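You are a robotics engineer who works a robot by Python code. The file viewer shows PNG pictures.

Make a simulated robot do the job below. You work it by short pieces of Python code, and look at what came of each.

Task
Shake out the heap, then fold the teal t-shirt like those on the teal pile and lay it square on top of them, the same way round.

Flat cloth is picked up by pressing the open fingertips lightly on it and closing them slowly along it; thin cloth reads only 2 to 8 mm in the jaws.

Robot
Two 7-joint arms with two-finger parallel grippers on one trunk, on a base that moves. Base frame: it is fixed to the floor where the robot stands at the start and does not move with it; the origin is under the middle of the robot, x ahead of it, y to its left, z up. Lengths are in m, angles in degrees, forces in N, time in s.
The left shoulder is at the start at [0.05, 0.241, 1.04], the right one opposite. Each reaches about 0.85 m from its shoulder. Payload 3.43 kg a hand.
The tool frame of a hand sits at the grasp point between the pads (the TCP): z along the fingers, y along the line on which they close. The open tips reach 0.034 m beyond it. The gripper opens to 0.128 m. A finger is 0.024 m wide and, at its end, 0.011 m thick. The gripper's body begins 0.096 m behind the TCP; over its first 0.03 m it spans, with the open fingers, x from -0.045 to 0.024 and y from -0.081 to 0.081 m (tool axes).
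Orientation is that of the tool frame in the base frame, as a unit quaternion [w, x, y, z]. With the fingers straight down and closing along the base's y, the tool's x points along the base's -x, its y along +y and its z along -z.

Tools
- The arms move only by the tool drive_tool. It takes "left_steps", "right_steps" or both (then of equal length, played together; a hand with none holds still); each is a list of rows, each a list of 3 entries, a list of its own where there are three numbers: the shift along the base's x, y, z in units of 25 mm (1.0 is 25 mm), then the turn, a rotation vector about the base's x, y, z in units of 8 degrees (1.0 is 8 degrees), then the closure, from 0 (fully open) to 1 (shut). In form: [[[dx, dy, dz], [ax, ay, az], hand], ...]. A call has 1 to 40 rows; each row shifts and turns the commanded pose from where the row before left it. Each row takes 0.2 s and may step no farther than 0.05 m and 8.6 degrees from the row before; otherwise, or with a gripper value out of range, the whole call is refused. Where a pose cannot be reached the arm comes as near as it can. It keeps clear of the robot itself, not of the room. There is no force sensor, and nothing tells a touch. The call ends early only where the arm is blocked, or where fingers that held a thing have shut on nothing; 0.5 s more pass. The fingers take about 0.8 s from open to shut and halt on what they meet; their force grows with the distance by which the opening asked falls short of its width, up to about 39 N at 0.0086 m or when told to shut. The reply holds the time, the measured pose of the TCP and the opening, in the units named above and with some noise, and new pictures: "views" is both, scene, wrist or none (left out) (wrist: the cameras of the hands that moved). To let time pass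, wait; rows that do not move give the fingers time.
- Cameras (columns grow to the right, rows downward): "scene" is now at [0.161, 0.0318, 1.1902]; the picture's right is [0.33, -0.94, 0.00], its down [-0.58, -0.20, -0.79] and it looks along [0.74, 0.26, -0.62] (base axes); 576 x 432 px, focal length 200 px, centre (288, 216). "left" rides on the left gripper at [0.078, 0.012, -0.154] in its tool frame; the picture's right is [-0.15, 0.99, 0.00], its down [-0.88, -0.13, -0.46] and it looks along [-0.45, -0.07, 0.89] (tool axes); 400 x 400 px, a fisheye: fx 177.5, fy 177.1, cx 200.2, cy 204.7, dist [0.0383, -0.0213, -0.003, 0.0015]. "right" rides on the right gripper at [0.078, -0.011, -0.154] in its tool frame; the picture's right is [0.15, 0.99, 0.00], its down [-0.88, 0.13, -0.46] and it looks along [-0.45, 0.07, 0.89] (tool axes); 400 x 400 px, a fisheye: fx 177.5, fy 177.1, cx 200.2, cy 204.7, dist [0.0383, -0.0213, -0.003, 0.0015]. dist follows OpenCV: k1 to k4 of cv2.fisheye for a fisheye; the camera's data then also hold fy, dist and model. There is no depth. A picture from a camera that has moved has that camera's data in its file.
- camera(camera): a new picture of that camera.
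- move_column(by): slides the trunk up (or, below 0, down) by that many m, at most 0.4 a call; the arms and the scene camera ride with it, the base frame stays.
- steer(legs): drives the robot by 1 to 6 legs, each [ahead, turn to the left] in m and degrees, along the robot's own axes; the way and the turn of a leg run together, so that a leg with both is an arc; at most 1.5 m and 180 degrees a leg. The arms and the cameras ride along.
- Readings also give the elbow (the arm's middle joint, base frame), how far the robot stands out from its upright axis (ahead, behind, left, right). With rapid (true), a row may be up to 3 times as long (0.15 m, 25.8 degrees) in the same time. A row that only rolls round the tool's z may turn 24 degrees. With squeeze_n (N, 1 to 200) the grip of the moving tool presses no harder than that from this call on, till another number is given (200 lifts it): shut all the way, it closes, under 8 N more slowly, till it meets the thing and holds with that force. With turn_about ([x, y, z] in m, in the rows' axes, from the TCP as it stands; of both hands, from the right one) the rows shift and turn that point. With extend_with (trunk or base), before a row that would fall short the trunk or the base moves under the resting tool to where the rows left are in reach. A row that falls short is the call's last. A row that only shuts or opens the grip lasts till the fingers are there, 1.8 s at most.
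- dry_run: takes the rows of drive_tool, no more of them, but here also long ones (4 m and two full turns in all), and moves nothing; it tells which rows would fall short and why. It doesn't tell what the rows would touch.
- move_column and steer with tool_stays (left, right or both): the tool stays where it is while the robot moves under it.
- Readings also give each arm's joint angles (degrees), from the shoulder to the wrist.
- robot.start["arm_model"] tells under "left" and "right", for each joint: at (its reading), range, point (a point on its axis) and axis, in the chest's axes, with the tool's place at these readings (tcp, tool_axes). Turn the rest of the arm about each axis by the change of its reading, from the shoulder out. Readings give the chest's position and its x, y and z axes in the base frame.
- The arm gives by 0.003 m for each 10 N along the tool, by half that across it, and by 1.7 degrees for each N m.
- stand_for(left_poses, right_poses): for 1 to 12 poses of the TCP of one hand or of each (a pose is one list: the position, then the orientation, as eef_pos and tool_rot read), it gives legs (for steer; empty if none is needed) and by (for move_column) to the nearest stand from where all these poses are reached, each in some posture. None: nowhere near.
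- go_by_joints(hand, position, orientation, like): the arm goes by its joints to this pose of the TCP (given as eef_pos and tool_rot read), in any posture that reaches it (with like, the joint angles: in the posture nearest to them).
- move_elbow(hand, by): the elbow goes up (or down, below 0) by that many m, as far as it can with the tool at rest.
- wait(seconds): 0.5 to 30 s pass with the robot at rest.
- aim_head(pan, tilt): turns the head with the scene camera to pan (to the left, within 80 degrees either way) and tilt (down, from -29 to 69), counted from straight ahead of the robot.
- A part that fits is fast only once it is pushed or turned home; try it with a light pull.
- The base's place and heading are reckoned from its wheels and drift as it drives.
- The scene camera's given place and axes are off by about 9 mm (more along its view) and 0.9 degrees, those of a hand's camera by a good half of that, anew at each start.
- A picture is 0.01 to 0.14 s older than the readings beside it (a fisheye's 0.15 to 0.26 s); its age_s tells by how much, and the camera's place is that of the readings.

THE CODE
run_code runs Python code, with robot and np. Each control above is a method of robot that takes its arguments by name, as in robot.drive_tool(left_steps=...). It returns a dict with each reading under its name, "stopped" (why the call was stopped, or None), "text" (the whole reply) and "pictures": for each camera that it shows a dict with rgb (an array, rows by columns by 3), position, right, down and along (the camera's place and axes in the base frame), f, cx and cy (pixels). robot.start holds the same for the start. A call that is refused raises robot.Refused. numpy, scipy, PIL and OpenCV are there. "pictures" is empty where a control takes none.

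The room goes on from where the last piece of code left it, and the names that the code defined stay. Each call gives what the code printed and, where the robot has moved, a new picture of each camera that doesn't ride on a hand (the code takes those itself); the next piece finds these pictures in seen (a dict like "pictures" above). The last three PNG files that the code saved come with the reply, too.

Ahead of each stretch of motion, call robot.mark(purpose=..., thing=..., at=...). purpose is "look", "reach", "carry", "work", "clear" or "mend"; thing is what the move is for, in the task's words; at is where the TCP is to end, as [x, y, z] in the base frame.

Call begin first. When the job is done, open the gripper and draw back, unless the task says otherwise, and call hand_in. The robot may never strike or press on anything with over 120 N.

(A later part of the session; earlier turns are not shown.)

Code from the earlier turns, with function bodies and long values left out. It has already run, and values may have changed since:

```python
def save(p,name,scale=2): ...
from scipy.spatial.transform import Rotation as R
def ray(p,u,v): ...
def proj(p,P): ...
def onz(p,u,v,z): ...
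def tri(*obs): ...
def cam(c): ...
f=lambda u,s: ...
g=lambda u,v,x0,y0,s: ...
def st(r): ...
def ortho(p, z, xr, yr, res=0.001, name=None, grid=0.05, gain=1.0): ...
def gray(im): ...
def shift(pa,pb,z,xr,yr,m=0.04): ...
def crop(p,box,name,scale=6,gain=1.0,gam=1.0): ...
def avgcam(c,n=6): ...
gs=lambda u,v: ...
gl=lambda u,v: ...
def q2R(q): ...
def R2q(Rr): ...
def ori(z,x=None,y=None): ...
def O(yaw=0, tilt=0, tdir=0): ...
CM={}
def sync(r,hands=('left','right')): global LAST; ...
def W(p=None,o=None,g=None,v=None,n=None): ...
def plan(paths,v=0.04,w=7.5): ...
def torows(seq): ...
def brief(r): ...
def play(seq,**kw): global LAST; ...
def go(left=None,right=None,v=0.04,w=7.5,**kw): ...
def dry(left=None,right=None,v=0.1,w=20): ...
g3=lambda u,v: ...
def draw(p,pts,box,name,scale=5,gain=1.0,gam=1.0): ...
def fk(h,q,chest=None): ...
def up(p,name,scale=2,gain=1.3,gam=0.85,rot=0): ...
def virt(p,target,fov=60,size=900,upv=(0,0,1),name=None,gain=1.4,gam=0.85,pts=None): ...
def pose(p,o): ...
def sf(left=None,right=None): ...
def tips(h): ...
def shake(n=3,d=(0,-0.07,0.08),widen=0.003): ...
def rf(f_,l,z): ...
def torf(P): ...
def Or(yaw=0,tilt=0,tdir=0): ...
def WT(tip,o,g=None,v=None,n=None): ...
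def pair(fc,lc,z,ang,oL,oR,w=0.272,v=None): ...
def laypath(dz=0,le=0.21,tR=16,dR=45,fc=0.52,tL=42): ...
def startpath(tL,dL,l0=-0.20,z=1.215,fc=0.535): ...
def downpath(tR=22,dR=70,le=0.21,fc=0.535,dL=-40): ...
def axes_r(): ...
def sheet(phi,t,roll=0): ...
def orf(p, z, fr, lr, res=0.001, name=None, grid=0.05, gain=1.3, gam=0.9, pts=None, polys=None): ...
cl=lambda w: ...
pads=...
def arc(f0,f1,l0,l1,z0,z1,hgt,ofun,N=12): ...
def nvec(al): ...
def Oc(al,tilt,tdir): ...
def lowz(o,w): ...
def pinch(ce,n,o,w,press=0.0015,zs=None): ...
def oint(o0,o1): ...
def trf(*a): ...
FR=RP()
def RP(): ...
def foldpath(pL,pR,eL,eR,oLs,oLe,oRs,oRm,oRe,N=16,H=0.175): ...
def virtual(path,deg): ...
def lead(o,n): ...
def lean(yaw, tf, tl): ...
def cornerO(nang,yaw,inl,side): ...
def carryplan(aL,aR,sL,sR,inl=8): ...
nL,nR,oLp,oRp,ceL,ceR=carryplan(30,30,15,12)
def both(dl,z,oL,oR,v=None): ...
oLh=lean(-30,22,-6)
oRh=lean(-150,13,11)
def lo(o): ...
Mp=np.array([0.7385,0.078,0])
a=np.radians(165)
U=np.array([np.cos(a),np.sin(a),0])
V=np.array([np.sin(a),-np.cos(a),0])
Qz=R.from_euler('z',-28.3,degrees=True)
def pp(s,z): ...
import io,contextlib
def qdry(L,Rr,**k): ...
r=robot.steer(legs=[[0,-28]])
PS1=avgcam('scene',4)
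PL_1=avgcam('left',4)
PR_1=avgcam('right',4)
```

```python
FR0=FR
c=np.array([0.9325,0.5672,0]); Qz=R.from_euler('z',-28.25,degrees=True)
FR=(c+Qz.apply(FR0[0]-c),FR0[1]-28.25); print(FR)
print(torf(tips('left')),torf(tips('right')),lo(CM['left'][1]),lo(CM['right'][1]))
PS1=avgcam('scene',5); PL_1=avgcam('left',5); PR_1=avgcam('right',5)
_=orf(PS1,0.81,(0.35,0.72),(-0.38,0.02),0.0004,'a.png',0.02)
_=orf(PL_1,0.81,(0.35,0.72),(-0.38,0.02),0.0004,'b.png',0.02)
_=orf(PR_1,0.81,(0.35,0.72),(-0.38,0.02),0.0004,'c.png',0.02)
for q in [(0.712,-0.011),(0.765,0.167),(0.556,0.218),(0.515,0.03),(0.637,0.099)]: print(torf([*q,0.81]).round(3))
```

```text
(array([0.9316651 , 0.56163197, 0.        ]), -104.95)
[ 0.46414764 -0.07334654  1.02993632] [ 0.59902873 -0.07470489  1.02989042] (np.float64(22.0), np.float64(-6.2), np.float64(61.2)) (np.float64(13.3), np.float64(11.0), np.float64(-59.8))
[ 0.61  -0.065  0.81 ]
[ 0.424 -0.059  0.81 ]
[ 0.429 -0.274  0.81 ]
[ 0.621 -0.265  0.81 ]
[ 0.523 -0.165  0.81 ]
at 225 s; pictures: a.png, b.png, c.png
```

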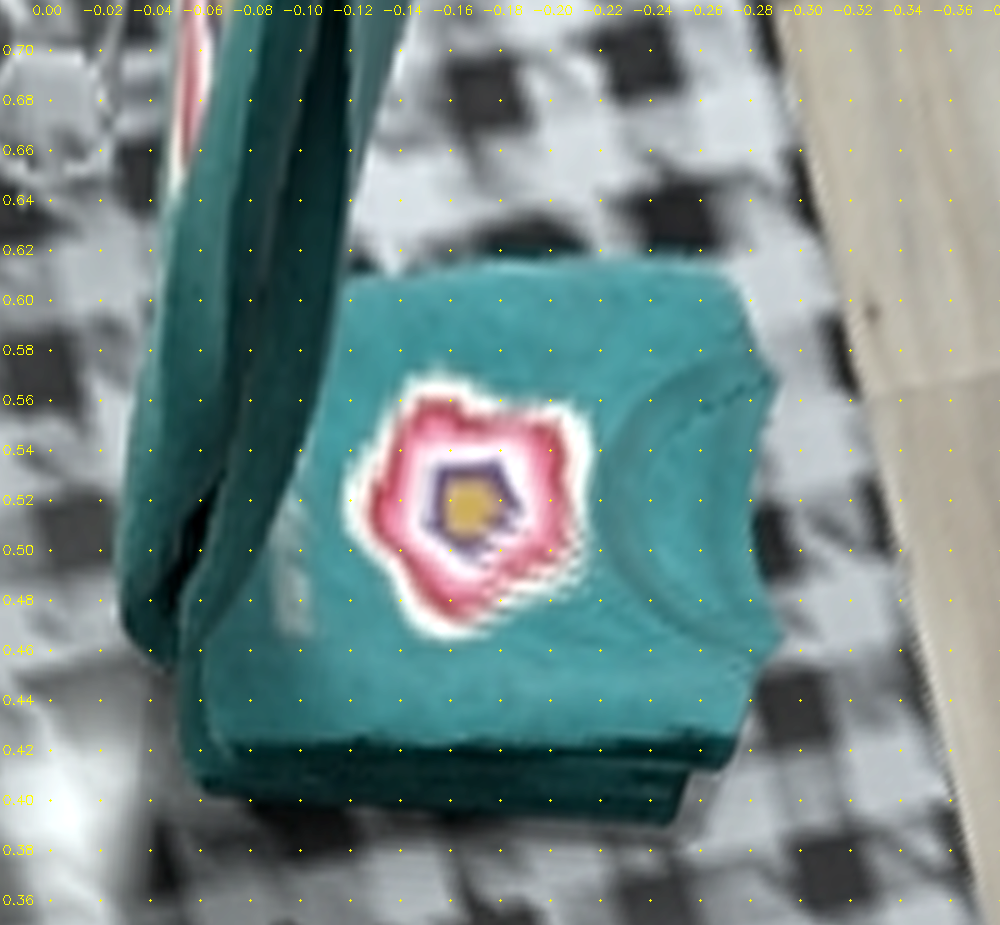

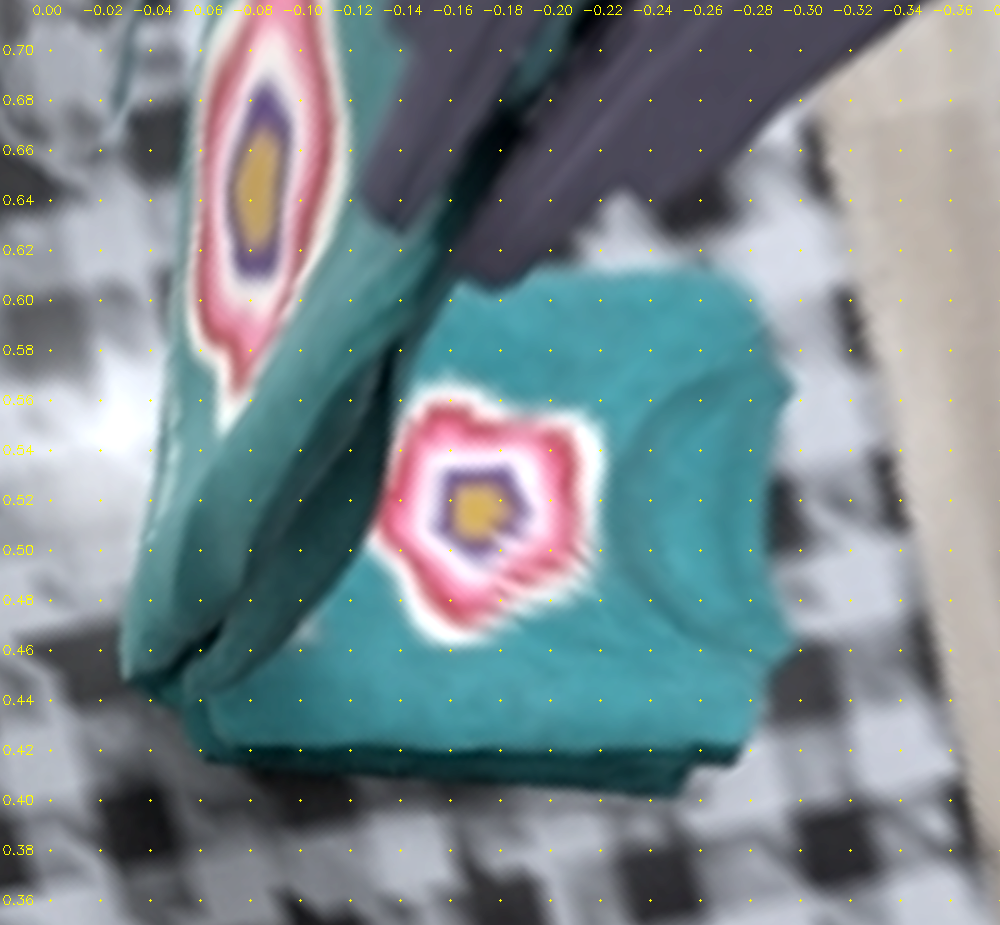

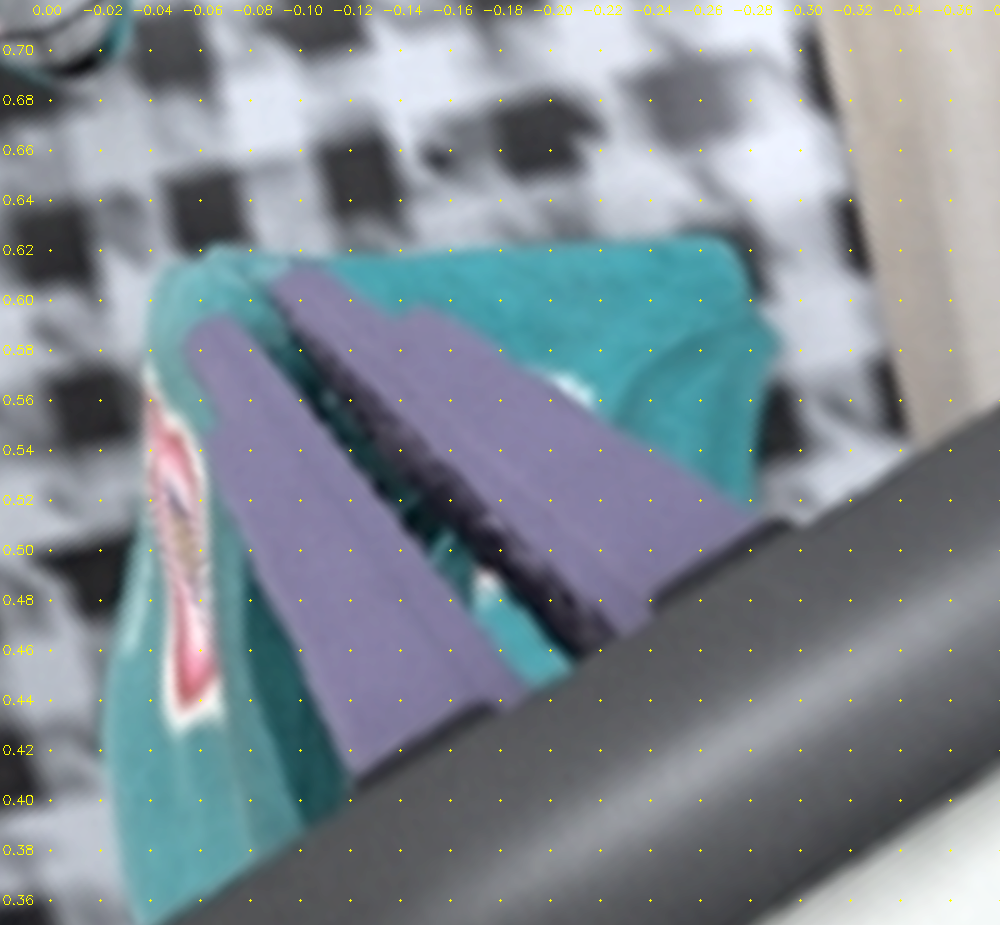

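```python
print(nL,nR)
ZP=0.81; LF=-0.058; fL,fR=0.456,0.591
oLh=CM['left'][1]; oRh=CM['right'][1]
oLe=lean(-30,17,-12); oRe=lean(-150,7,13)
print(lo(oLe),lo(oRe))
arc=[(0.037,0.200,0.0),(0.07,0.172,0.15),(0.105,0.137,0.35),(0.14,0.097,0.6),(0.168,0.058,0.85),(0.187,0.03,1),(0.195,0.014,1)]
def arcw(a,v=0.022):
    return ([WT(rf(fL,LF-x,ZP+z),oint(oLh,oLe)(t),v=v) for x,z,t in a],[WT(rf(fR,LF-x-0.0014,ZP+z),oint(oRh,oRe)(t),v=v) for x,z,t in a])
A,B=arcw(arc)
print(qdry(A,B,v=0.03,w=8))
for tl in(-12,-16,-20):
  o2=lean(-30,15,tl)
  A2=A+[WT(rf(fL+nL[0]*0.02,LF-0.195+nL[1]*0.02,ZP+0.02),o2),WT(rf(fL+nL[0]*0.045,LF-0.195+nL[1]*0.045,ZP+0.03),o2)]
  B2=B+[WT(rf(fR+nR[0]*0.02,LF-0.196+nR[1]*0.02,ZP+0.02),oRe),WT(rf(fR+nR[0]*0.045,LF-0.196+nR[1]*0.045,ZP+0.03),oRe)]
  print(tl,qdry(A2,B2,v=0.03,w=8))
```

```text
[-0.5       -0.8660254] [ 0.5       -0.8660254]
(np.float64(17.2), np.float64(-12.4), np.float64(59.7)) (np.float64(7.1), np.float64(13.1), np.float64(-59.1))
every row is in reach
-12 left hand would fall short: row 18 (row 18: the arm would meet the robot's body; short by 0.012 m and 0.0 degrees; no clear posture reaches the last pose from here; it does with the tool turned by [10.0, 10.0, -5.0] degrees about the base axes; with extend_with the robot looks for a place from which the rows are in reach)
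-16 every row is in reach
-20 every row is in reach
at 225 s; pictures: scene
```

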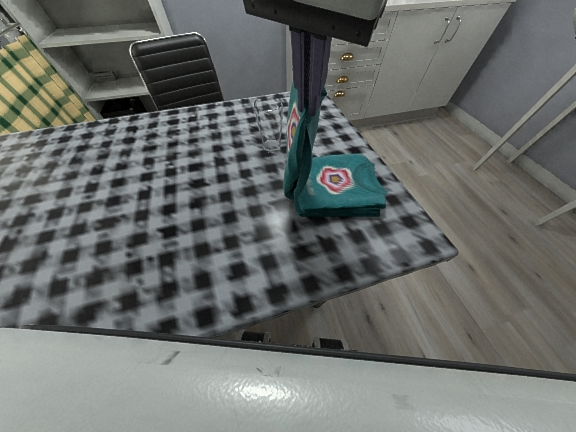

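```python
robot.mark(purpose='carry',thing='folded teal t-shirt, laid square on the teal pile',at=(rf(fL,LF-0.195,ZP+0.014)-oLe.apply([0,0,0.034])).round(3).tolist())
A,B=arcw([(0.033,0.212,0)]+arc[:3],v=0.016)
r=go(left=A,right=B)
PS2=avgcam('scene',3); PL_2=avgcam('left',3); PR_2=avgcam('right',3)
virt(PS2,rf(0.5,-0.15,0.84),fov=50,name='a.png')
_=orf(PL_2,0.82,(0.35,0.72),(-0.34,0.06),0.0005,'b.png',0.02)
_=orf(PR_2,0.82,(0.35,0.72),(-0.34,0.06),0.0005,'c.png',0.02)
```

```text
left [0.664, 0.174, 0.9785] err [-0.      0.0008 -0.0001] 0.3 grip 0.0062 J [105.7, 1.5, -85.7, 87.4, 84.4, -89.1, 65.0] elb [1.002, 0.156, 1.165]
right [0.6152, 0.0413, 0.98] err [-0.0003  0.0003  0.0003] 0.4 grip 0.0073 J [101.2, 18.0, -84.9, 60.3, -81.8, 86.9, 5.2] elb [0.503, 0.379, 1.139]
t 227.6 stopped None chest [0.9326, 0.5673, 1.0794] [0.9308, 0.5665, -113.8] {"left joints allow a turn about the tool's z of": [230.0, -110.0], "right joints allow a turn about the tool's z of": [170.0, -170.0]}
at 229 s; pictures: scene, a.png, b.png, c.png
```

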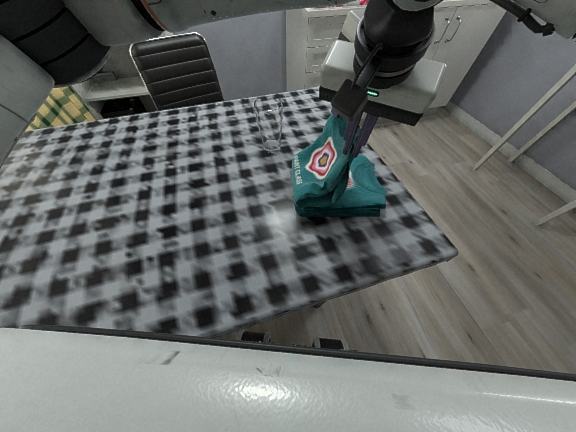

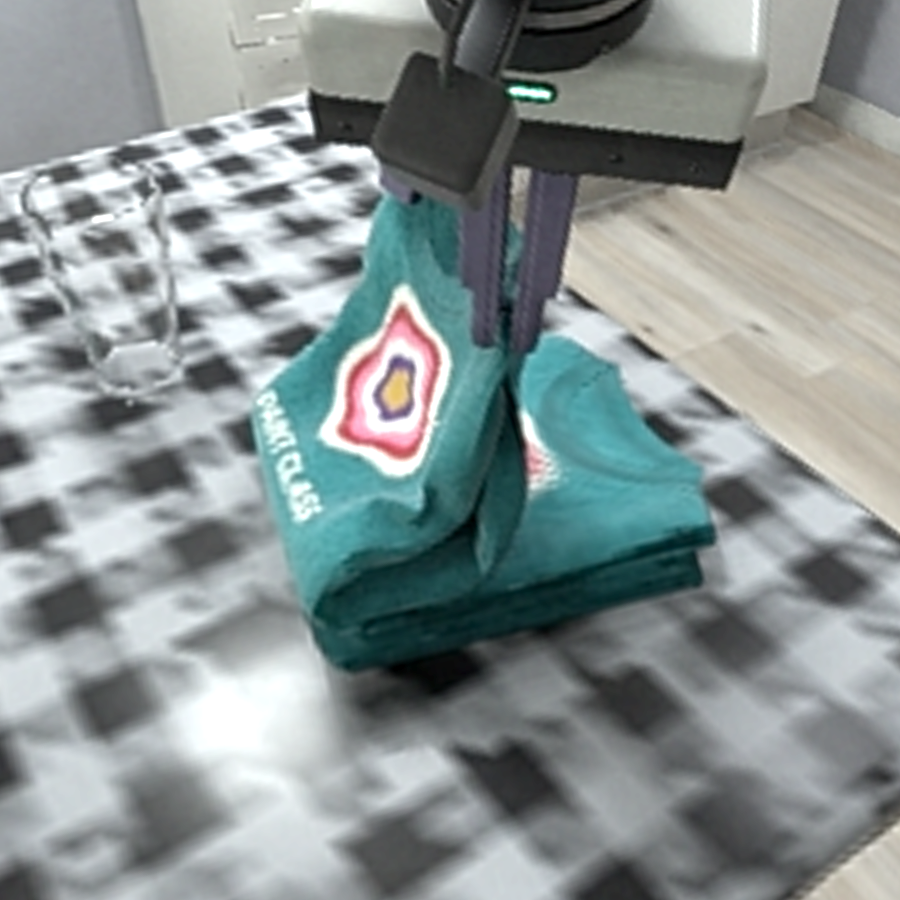

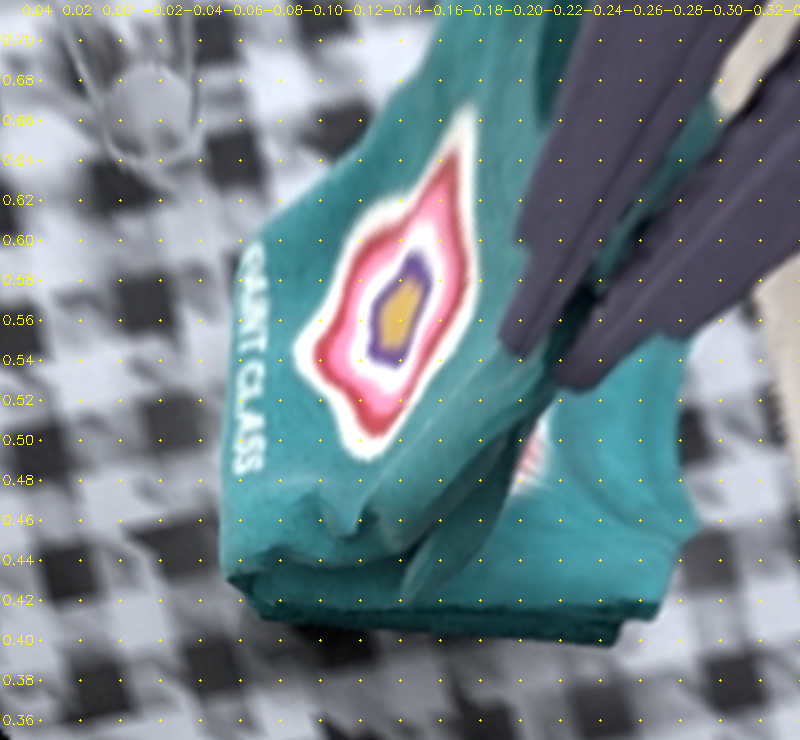

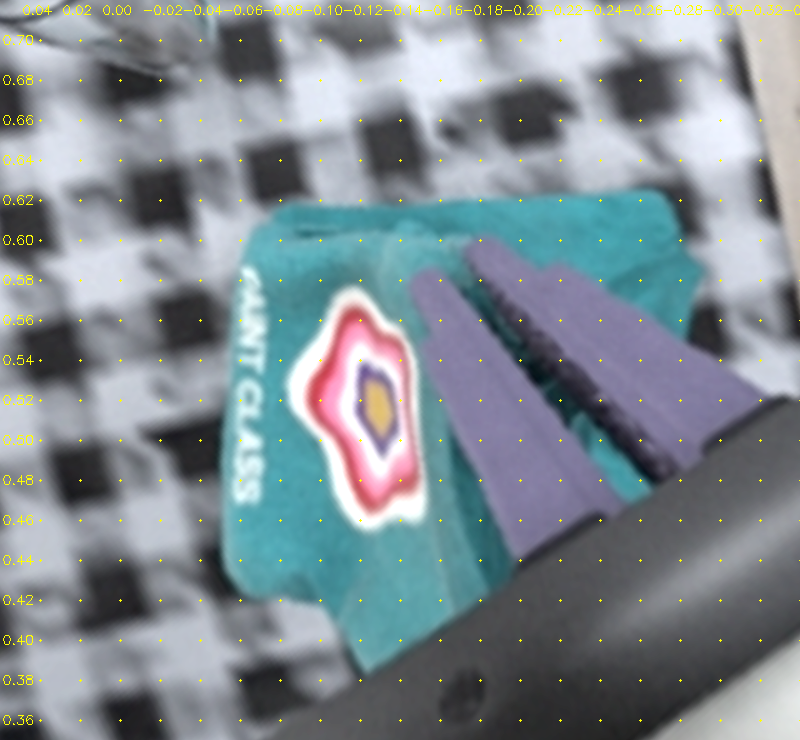

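```python
A,B=arcw([(0.145,0.097,0.6),(0.173,0.06,0.85),(0.19,0.032,1),(0.196,0.018,1)],v=0.016)
r=go(left=A,right=B)
PS3=avgcam('scene',3); PL_3=avgcam('left',3); PR_3=avgcam('right',3)
virt(PS3,rf(0.5,-0.17,0.82),fov=45,name='a.png')
_=orf(PL_3,0.83,(0.35,0.72),(-0.36,0.04),0.0005,'b.png',0.02)
_=orf(PR_3,0.83,(0.35,0.72),(-0.36,0.04),0.0005,'c.png',0.02)
```

```text
left [0.5781, 0.1948, 0.86] err [0.0002 0.0005 0.0002] 0.2 grip 0.0062 J [93.7, -12.2, -94.2, 70.3, 77.4, -75.3, 64.0] elb [0.935, 0.186, 1.097]
right [0.5266, 0.0626, 0.8611] err [0.0005 0.0001 0.0002] 0.2 grip 0.0076 J [89.5, 26.1, -86.7, 56.7, -82.6, 81.1, -9.1] elb [0.468, 0.404, 1.078]
t 232.7 stopped None chest [0.9326, 0.5673, 1.0793] [0.9308, 0.5665, -113.8] {"left joints allow a turn about the tool's z of": [230.0, -110.0], "right joints allow a turn about the tool's z of": [180.0, -160.0]}
at 234 s; pictures: scene, a.png, b.png, c.png
```

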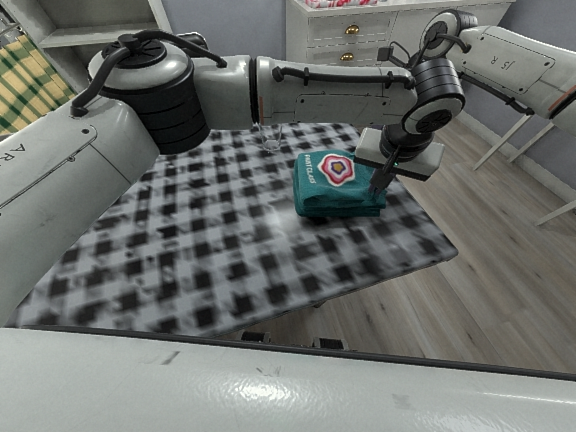

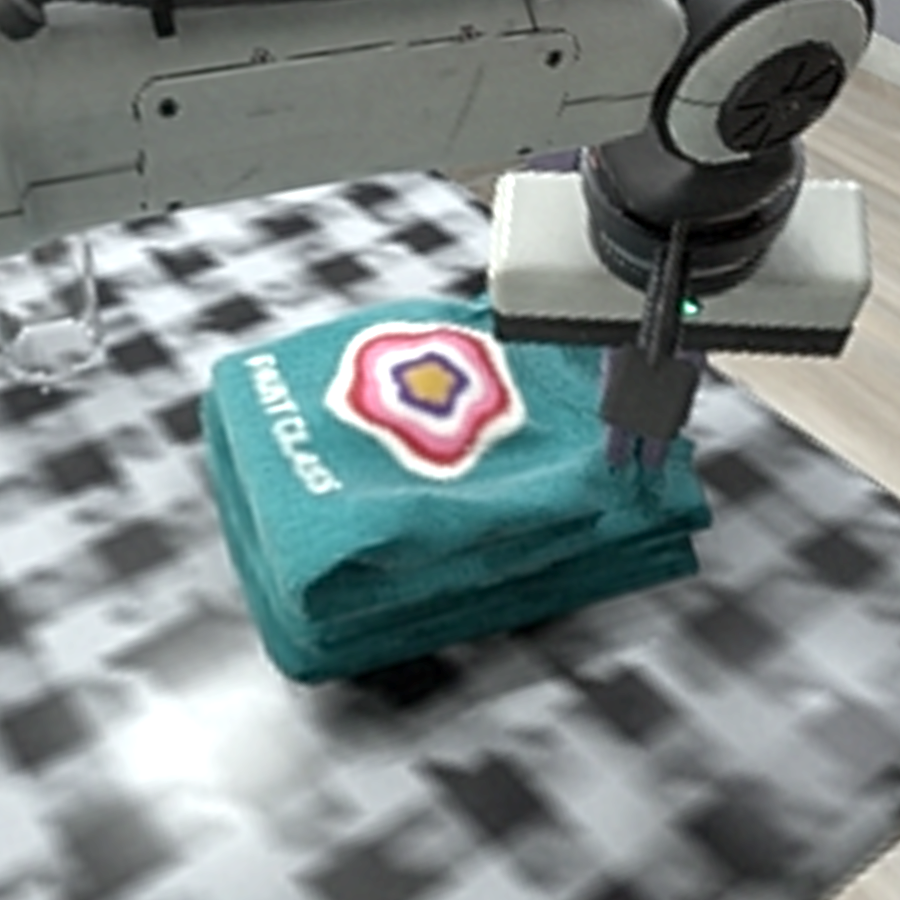

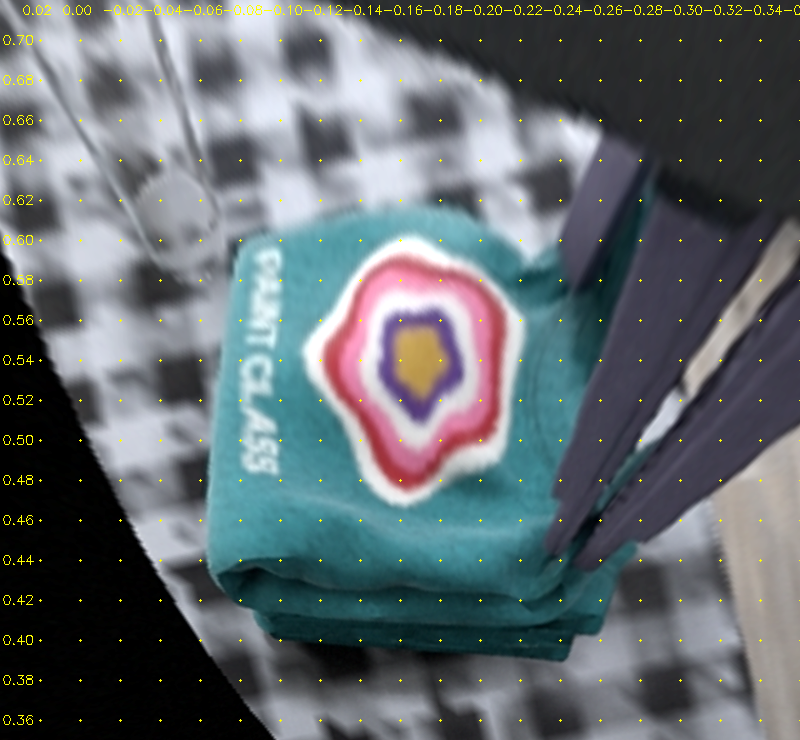

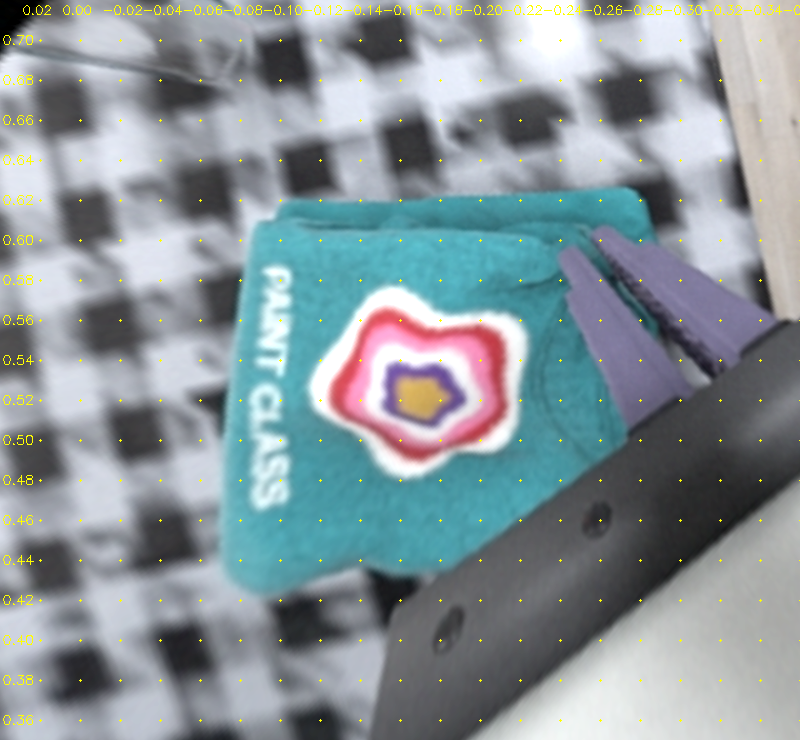

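```python
def ob(p,z,f_,l):
    u,v=proj(p,rf(f_,l,z)); return (p,u,v)
def yel(p,near,rad=14):
    u,v=proj(p,near); im=p['rgb'].astype(int); Y,X=np.mgrid[:im.shape[0],:im.shape[1]]
    m=(im[...,0]-im[...,2]>45)&(im[...,1]-im[...,2]>30)&((X-u)**2+(Y-v)**2<rad**2)
    return (p,X[m].mean(),Y[m].mean())
obs=[yel(q,rf(0.525,-0.167,0.84)) for q in(PS3,PL_3,PR_3)]
X,e=tri(*obs); print(torf(X),e)
X,e=tri(*obs[1:]); print(torf(X),e)
obs0=[yel(q,rf(0.517,-0.167,0.81)) for q in(PS1,PL_1)]
X,e=tri(*obs0); print('pile flower',torf(X),e)
for q in (PS3,PL_3,PR_3): print(torf(q['position']).round(3))
_=orf(PS3,0.83,(0.35,0.72),(-0.36,0.04),0.0005,'a.png',0.02)
virt(PL_3,rf(0.48,-0.19,0.82),fov=75,name='b.png')
virt(PR_3,rf(0.58,-0.19,0.82),fov=75,upv=axes_r()[0],name='c.png')
```

```text
[ 0.52796806 -0.17156957  0.84025852] [0.002, 0.0024, 0.0027]
[ 0.5268349  -0.17141662  0.83884522] [0.0022, 0.0022]
pile flower [ 0.51216302 -0.1665851   0.81600942] [0.0016, 0.0016]
[ 0.141 -0.016  1.202]
[ 0.343 -0.169  0.976]
[ 0.628 -0.25   1.027]
at 234 s; pictures: a.png, b.png, c.png
```

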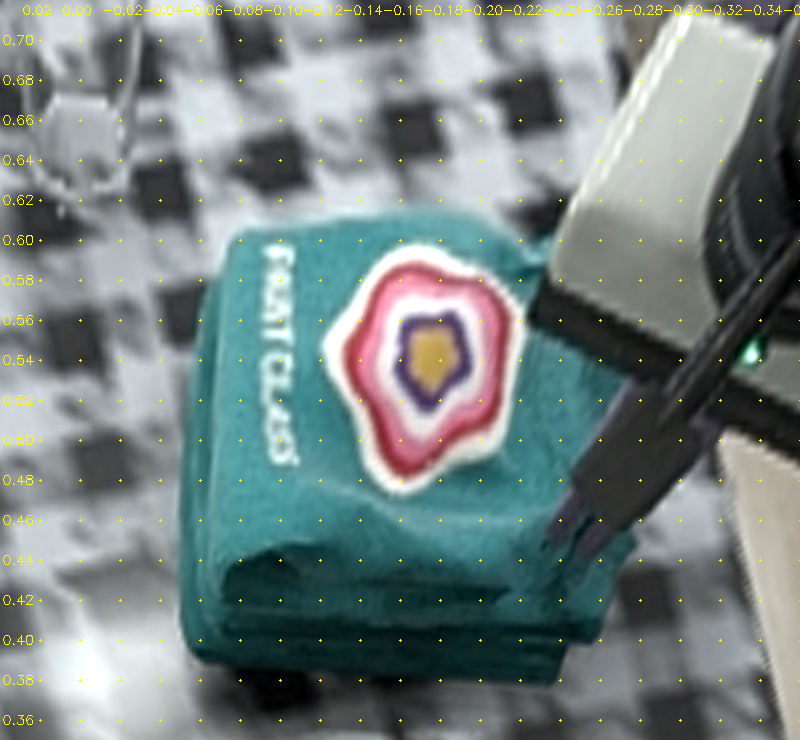

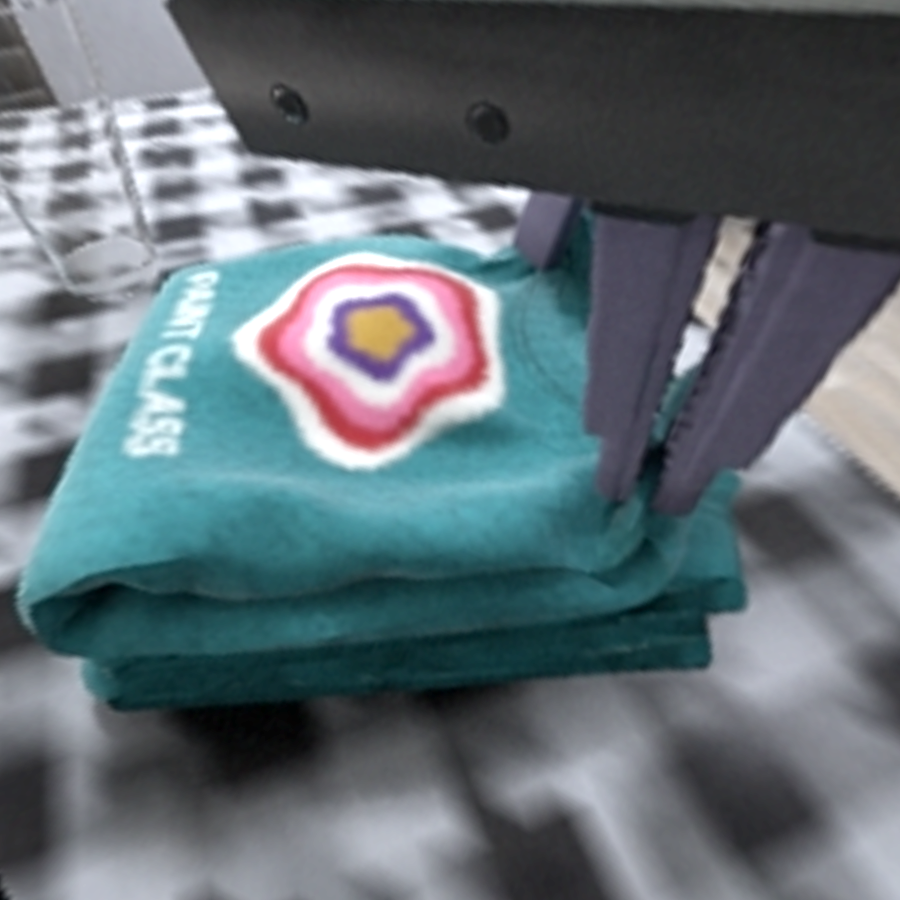

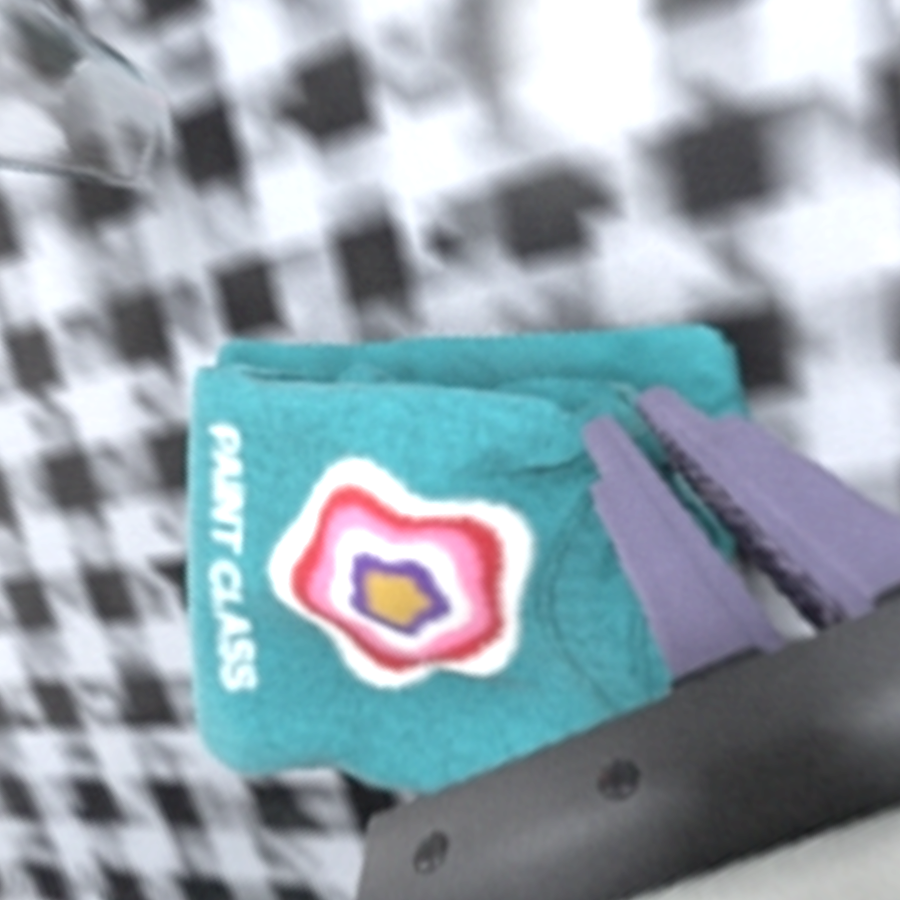

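```python
tL=tips('left'); tR=tips('right'); oL=CM['left'][1]; oR=CM['right'][1]
yL=lead(oL,nL); yR=lead(oR,nR); print(yL,yR)
w=0.05
robot.mark(purpose='clear',thing='teal t-shirt on the pile',at=(tL+yL*(w-0.006)/2-oL.apply([0,0,0.034])+[0,0,0.004]).round(3).tolist())
A=[W(g=cl(0.007),n=1),WT(tL+yL*(w-0.006)/2+[0,0,0.002],oL,cl(w),n=5),W(n=1)]
B=[W(g=cl(0.008),n=1),WT(tR+yR*(w-0.007)/2+[0,0,0.004],oR,cl(w),n=5),W(n=1)]
t=qdry(A,B,v=0.03,w=8); print(t)
if 'every row' in t:
    r=go(left=A,right=B)
    PS4=avgcam('scene',3); PL_4=avgcam('left',3); PR_4=avgcam('right',3)
    virt(PS4,rf(0.5,-0.2,0.82),fov=40,name='a.png')
    virt(PL_4,rf(0.48,-0.22,0.82),fov=70,name='b.png')
    virt(PR_4,rf(0.58,-0.22,0.82),fov=70,upv=axes_r()[0],name='c.png')
```

```text
[-0.70316848  0.71028898  0.03230568] [-0.95306202 -0.27155044 -0.13391471]
every row is in reach
left [0.5623, 0.21, 0.8622] err [-0.0001  0.     -0.0003] 0.3 grip 0.0501 J [93.6, -16.2, -93.7, 66.4, 77.4, -76.0, 64.0] elb [0.919, 0.2, 1.096]
right [0.5057, 0.056, 0.8624] err [ 0.0001 -0.0006  0.0004] 0.2 grip 0.0504 J [89.6, 24.4, -86.2, 49.6, -82.0, 82.2, -14.3] elb [0.474, 0.397, 1.079]
t 235.7 stopped None chest [0.9325, 0.5673, 1.0793] [0.9308, 0.5665, -113.8] {"left joints allow a turn about the tool's z of": [230.0, -110.0], "right joints allow a turn about the tool's z of": [190.0, -150.0]}
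at 237 s; pictures: scene, a.png, b.png, c.png
```

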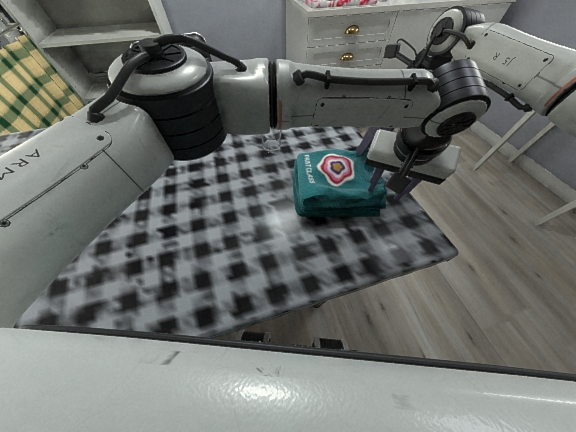

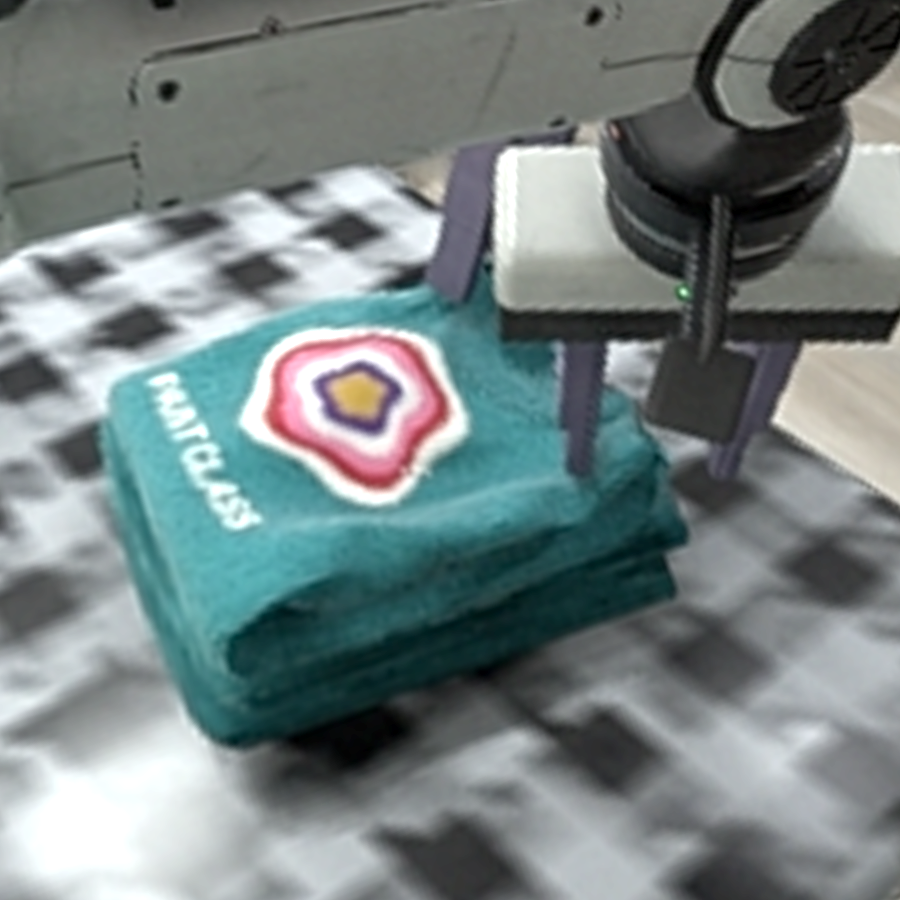

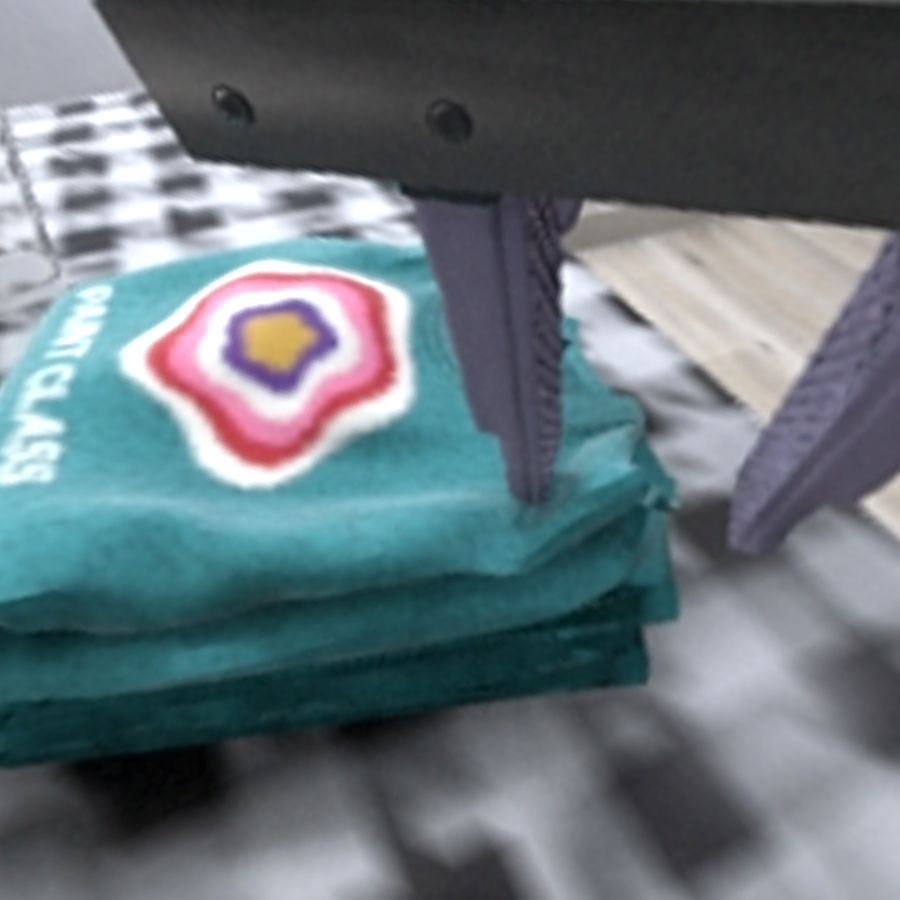

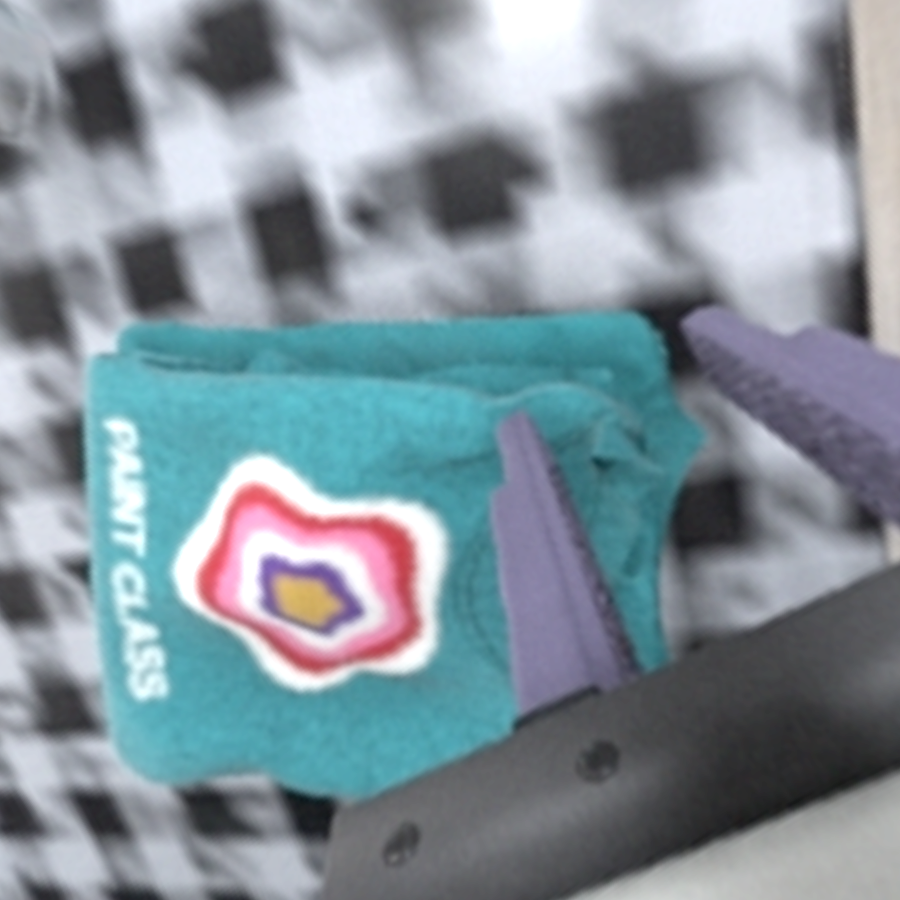

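```python
tL=tips('left'); tR=tips('right')
oL2=lean(-30,17,-16)
endL=rf(0.44,-0.08,0.94)
robot.mark(purpose='clear',thing='teal t-shirt on the pile',at=(endL-oL2.apply([0,0,0.034])).round(3).tolist())
A=[WT(tL+[0,0,0.025],oL,v=0.014),WT(rf(0.44,-0.23,0.895),oL,v=0.03),WT(endL,oL2,v=0.035)]
t=qdry(A,None,v=0.03,w=8); print(t)
if 'every row' in t:
    r=go(left=A)
    PS5=avgcam('scene',4); PL_5=avgcam('left',4); PR_5=avgcam('right',4)
    qa=virt(PS5,rf(0.52,-0.2,0.82),fov=35,name='a.png')
    qb=virt(PL_5,rf(0.52,-0.2,0.82),fov=55,name='b.png')
    qc=virt(PR_5,rf(0.58,-0.26,0.82),fov=45,upv=axes_r()[0],name='c.png')
```

```text
every row is in reach
left [0.7523, 0.1639, 0.9712] err [-0.     -0.0004 -0.    ] 0.2 grip 0.0501 J [102.4, 23.6, -82.8, 109.9, 86.2, -83.2, 66.5] elb [1.116, 0.121, 1.144]
right [0.5053, 0.0564, 0.8619] err [-0.0003 -0.0002 -0.0001] 0.2 grip 0.0504 J [89.6, 24.5, -86.3, 49.8, -82.0, 82.2, -14.2] elb [0.474, 0.397, 1.078]
t 239.2 stopped None chest [0.9324, 0.5672, 1.0788] [0.9308, 0.5665, -113.8] {"left joints allow a turn about the tool's z of": [230.0, -100.0]}
at 239 s; pictures: scene, a.png, b.png, c.png
```

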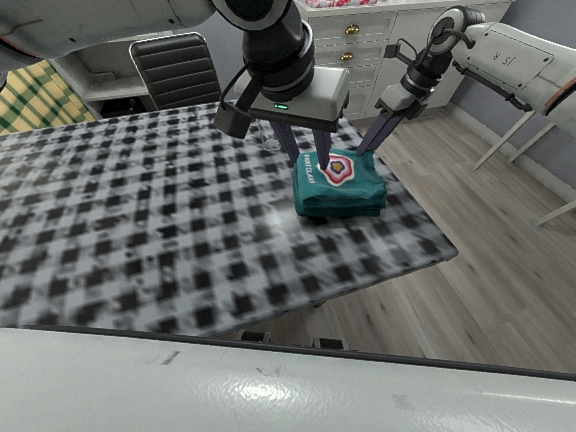

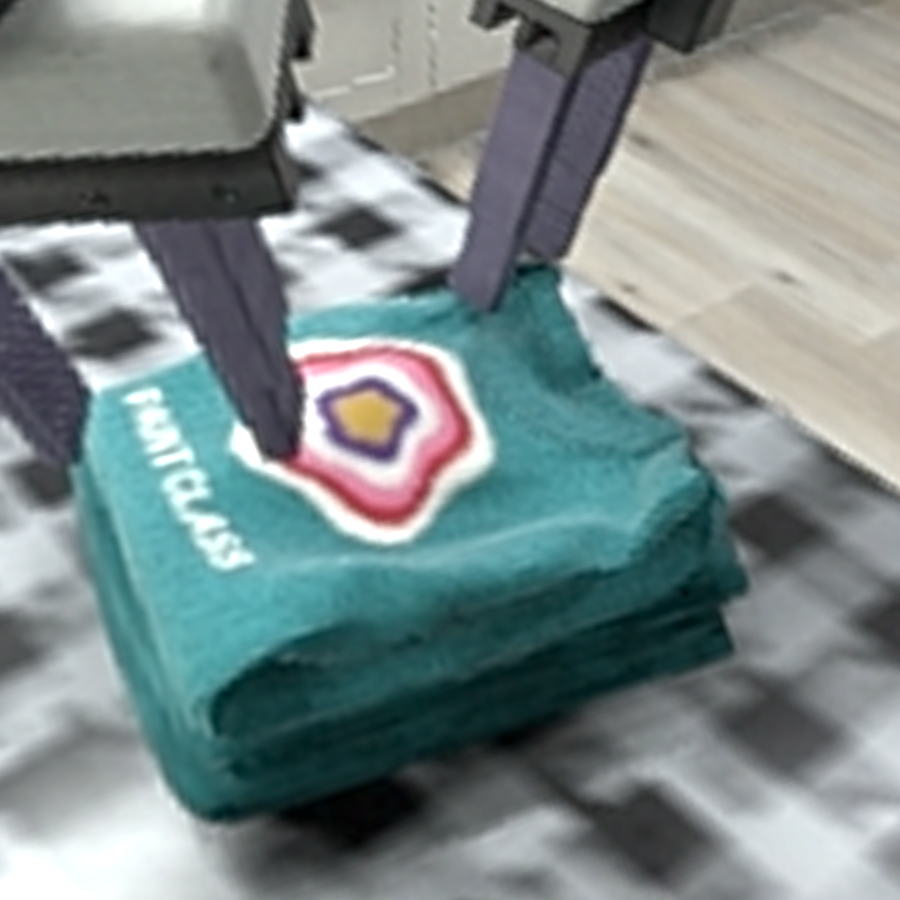

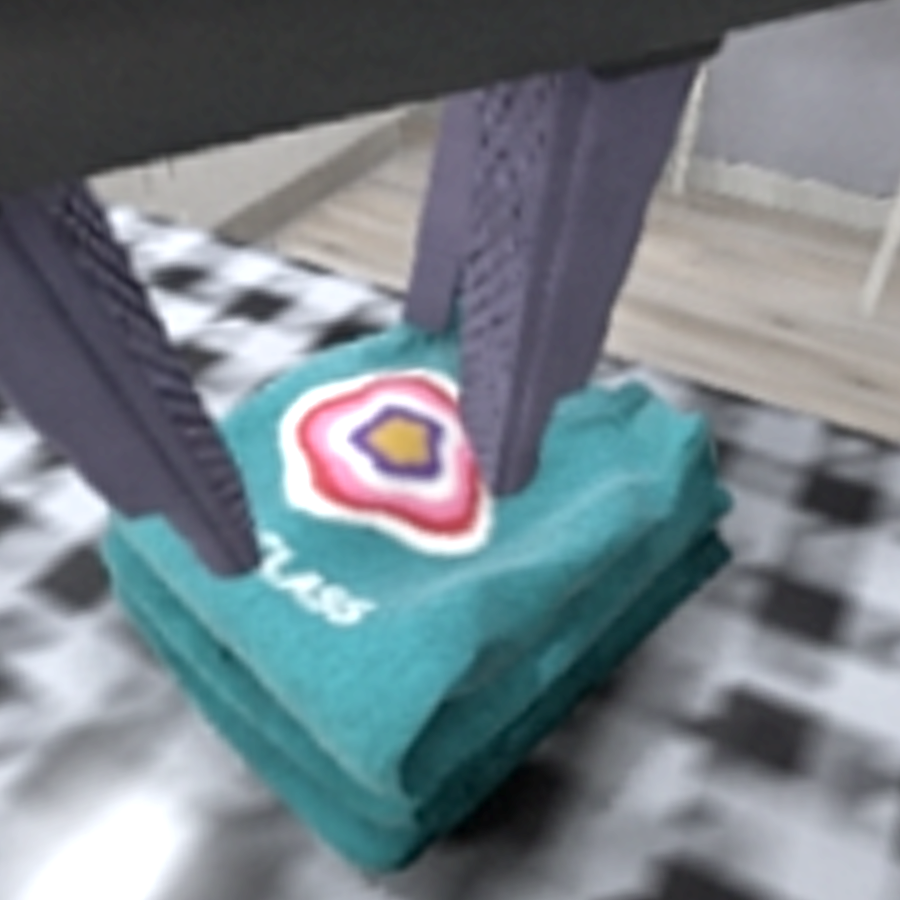

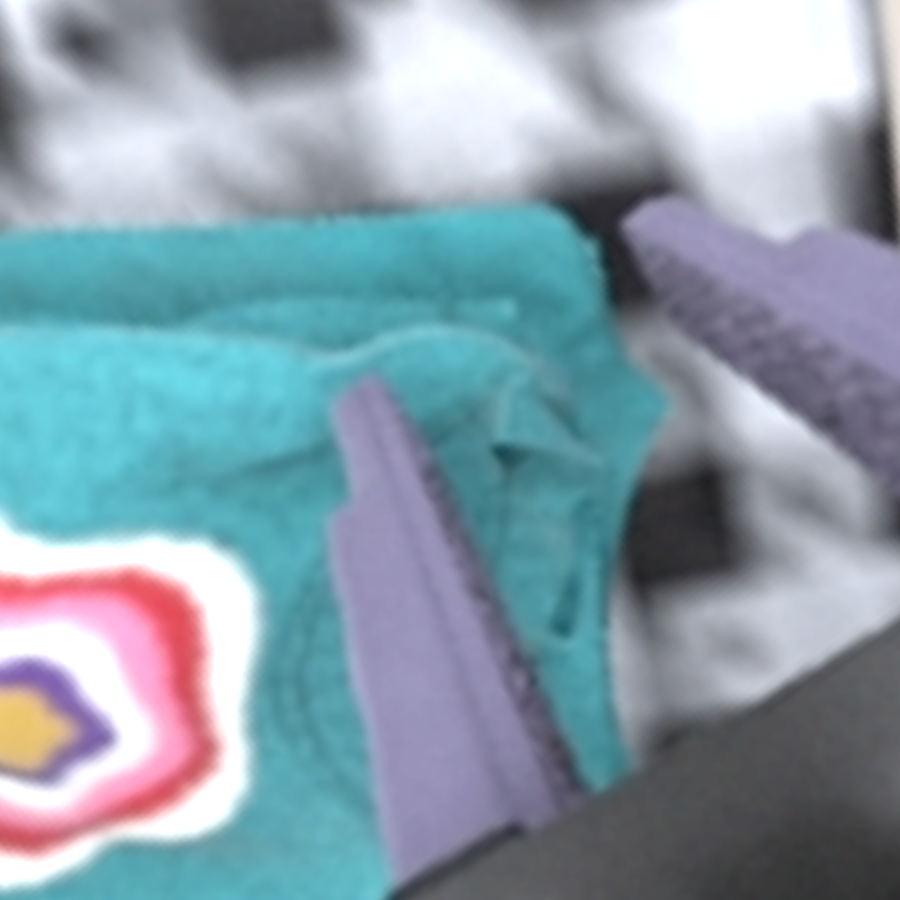

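```python
for a_,c_ in(((555,268),(500,445)),((555,268),(600,462)),((555,268),(560,400)),((520,268),(520,375)),((520,268),(500,445)),((600,375),(570,635)),((600,375),(590,510))):
    X,e=tri((qa,*a_),(qc,*c_)); print(a_,c_,torf(X).round(3),e)
for a_,b_ in(((690,432),(640,382)),((712,480),(700,418)),((215,735),(405,795)),((360,565),(480,565)),((625,560),(660,515))):
    X,e=tri((qa,*a_),(qb,*b_)); print(a_,b_,torf(X).round(3),e)
print(pads('right'))
_=orf(PR_5,0.835,(0.5,0.66),(-0.32,-0.16),0.0002,'c.png',0.01)
virt(PS5,rf(0.57,-0.27,0.84),fov=14,name='a.png',gain=1.8)
```

```text
(555, 268) (500, 445) [ 0.585 -0.275  0.843] [0.0061, 0.0061]
(555, 268) (600, 462) [ 0.585 -0.285  0.841] [0.0025, 0.0025]
(555, 268) (560, 400) [ 0.593 -0.283  0.836] [0.0032, 0.0032]
(520, 268) (520, 375) [ 0.599 -0.273  0.836] [0.0003, 0.0003]
(520, 268) (500, 445) [ 0.588 -0.269  0.844] [0.0014, 0.0014]
(600, 375) (570, 635) [ 0.539 -0.283  0.816] [0.0024, 0.0024]
(600, 375) (590, 510) [ 0.559 -0.292  0.797] [0.0016, 0.0016]
(690, 432) (640, 382) [ 0.474 -0.281  0.836] [0.0001, 0.0001]
(712, 480) (700, 418) [ 0.435 -0.264  0.847] [0.0013, 0.0013]
(215, 735) (405, 795) [ 0.422 -0.068  0.828] [0.0012, 0.0012]
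(360, 565) (480, 565) [ 0.446 -0.131  0.857] [0.0009, 0.0009]
(625, 560) (660, 515) [ 0.427 -0.223  0.83 ] [0.0036, 0.0036]
[[array([ 0.60450168, -0.30083313,  0.82314419]), array([ 0.62496662, -0.28942679,  0.82834818]), array([ 0.63055711, -0.29878503,  0.82687511]), array([ 0.61009217, -0.31019136,  0.82167113])], [array([ 0.57888709, -0.2579554 ,  0.82989349]), array([ 0.59935204, -0.24654906,  0.83509748]), array([ 0.59376155, -0.23719083,  0.83657054]), array([ 0.57329661, -0.24859716,  0.83136655])]]
at 239 s; pictures: c.png, a.png
```

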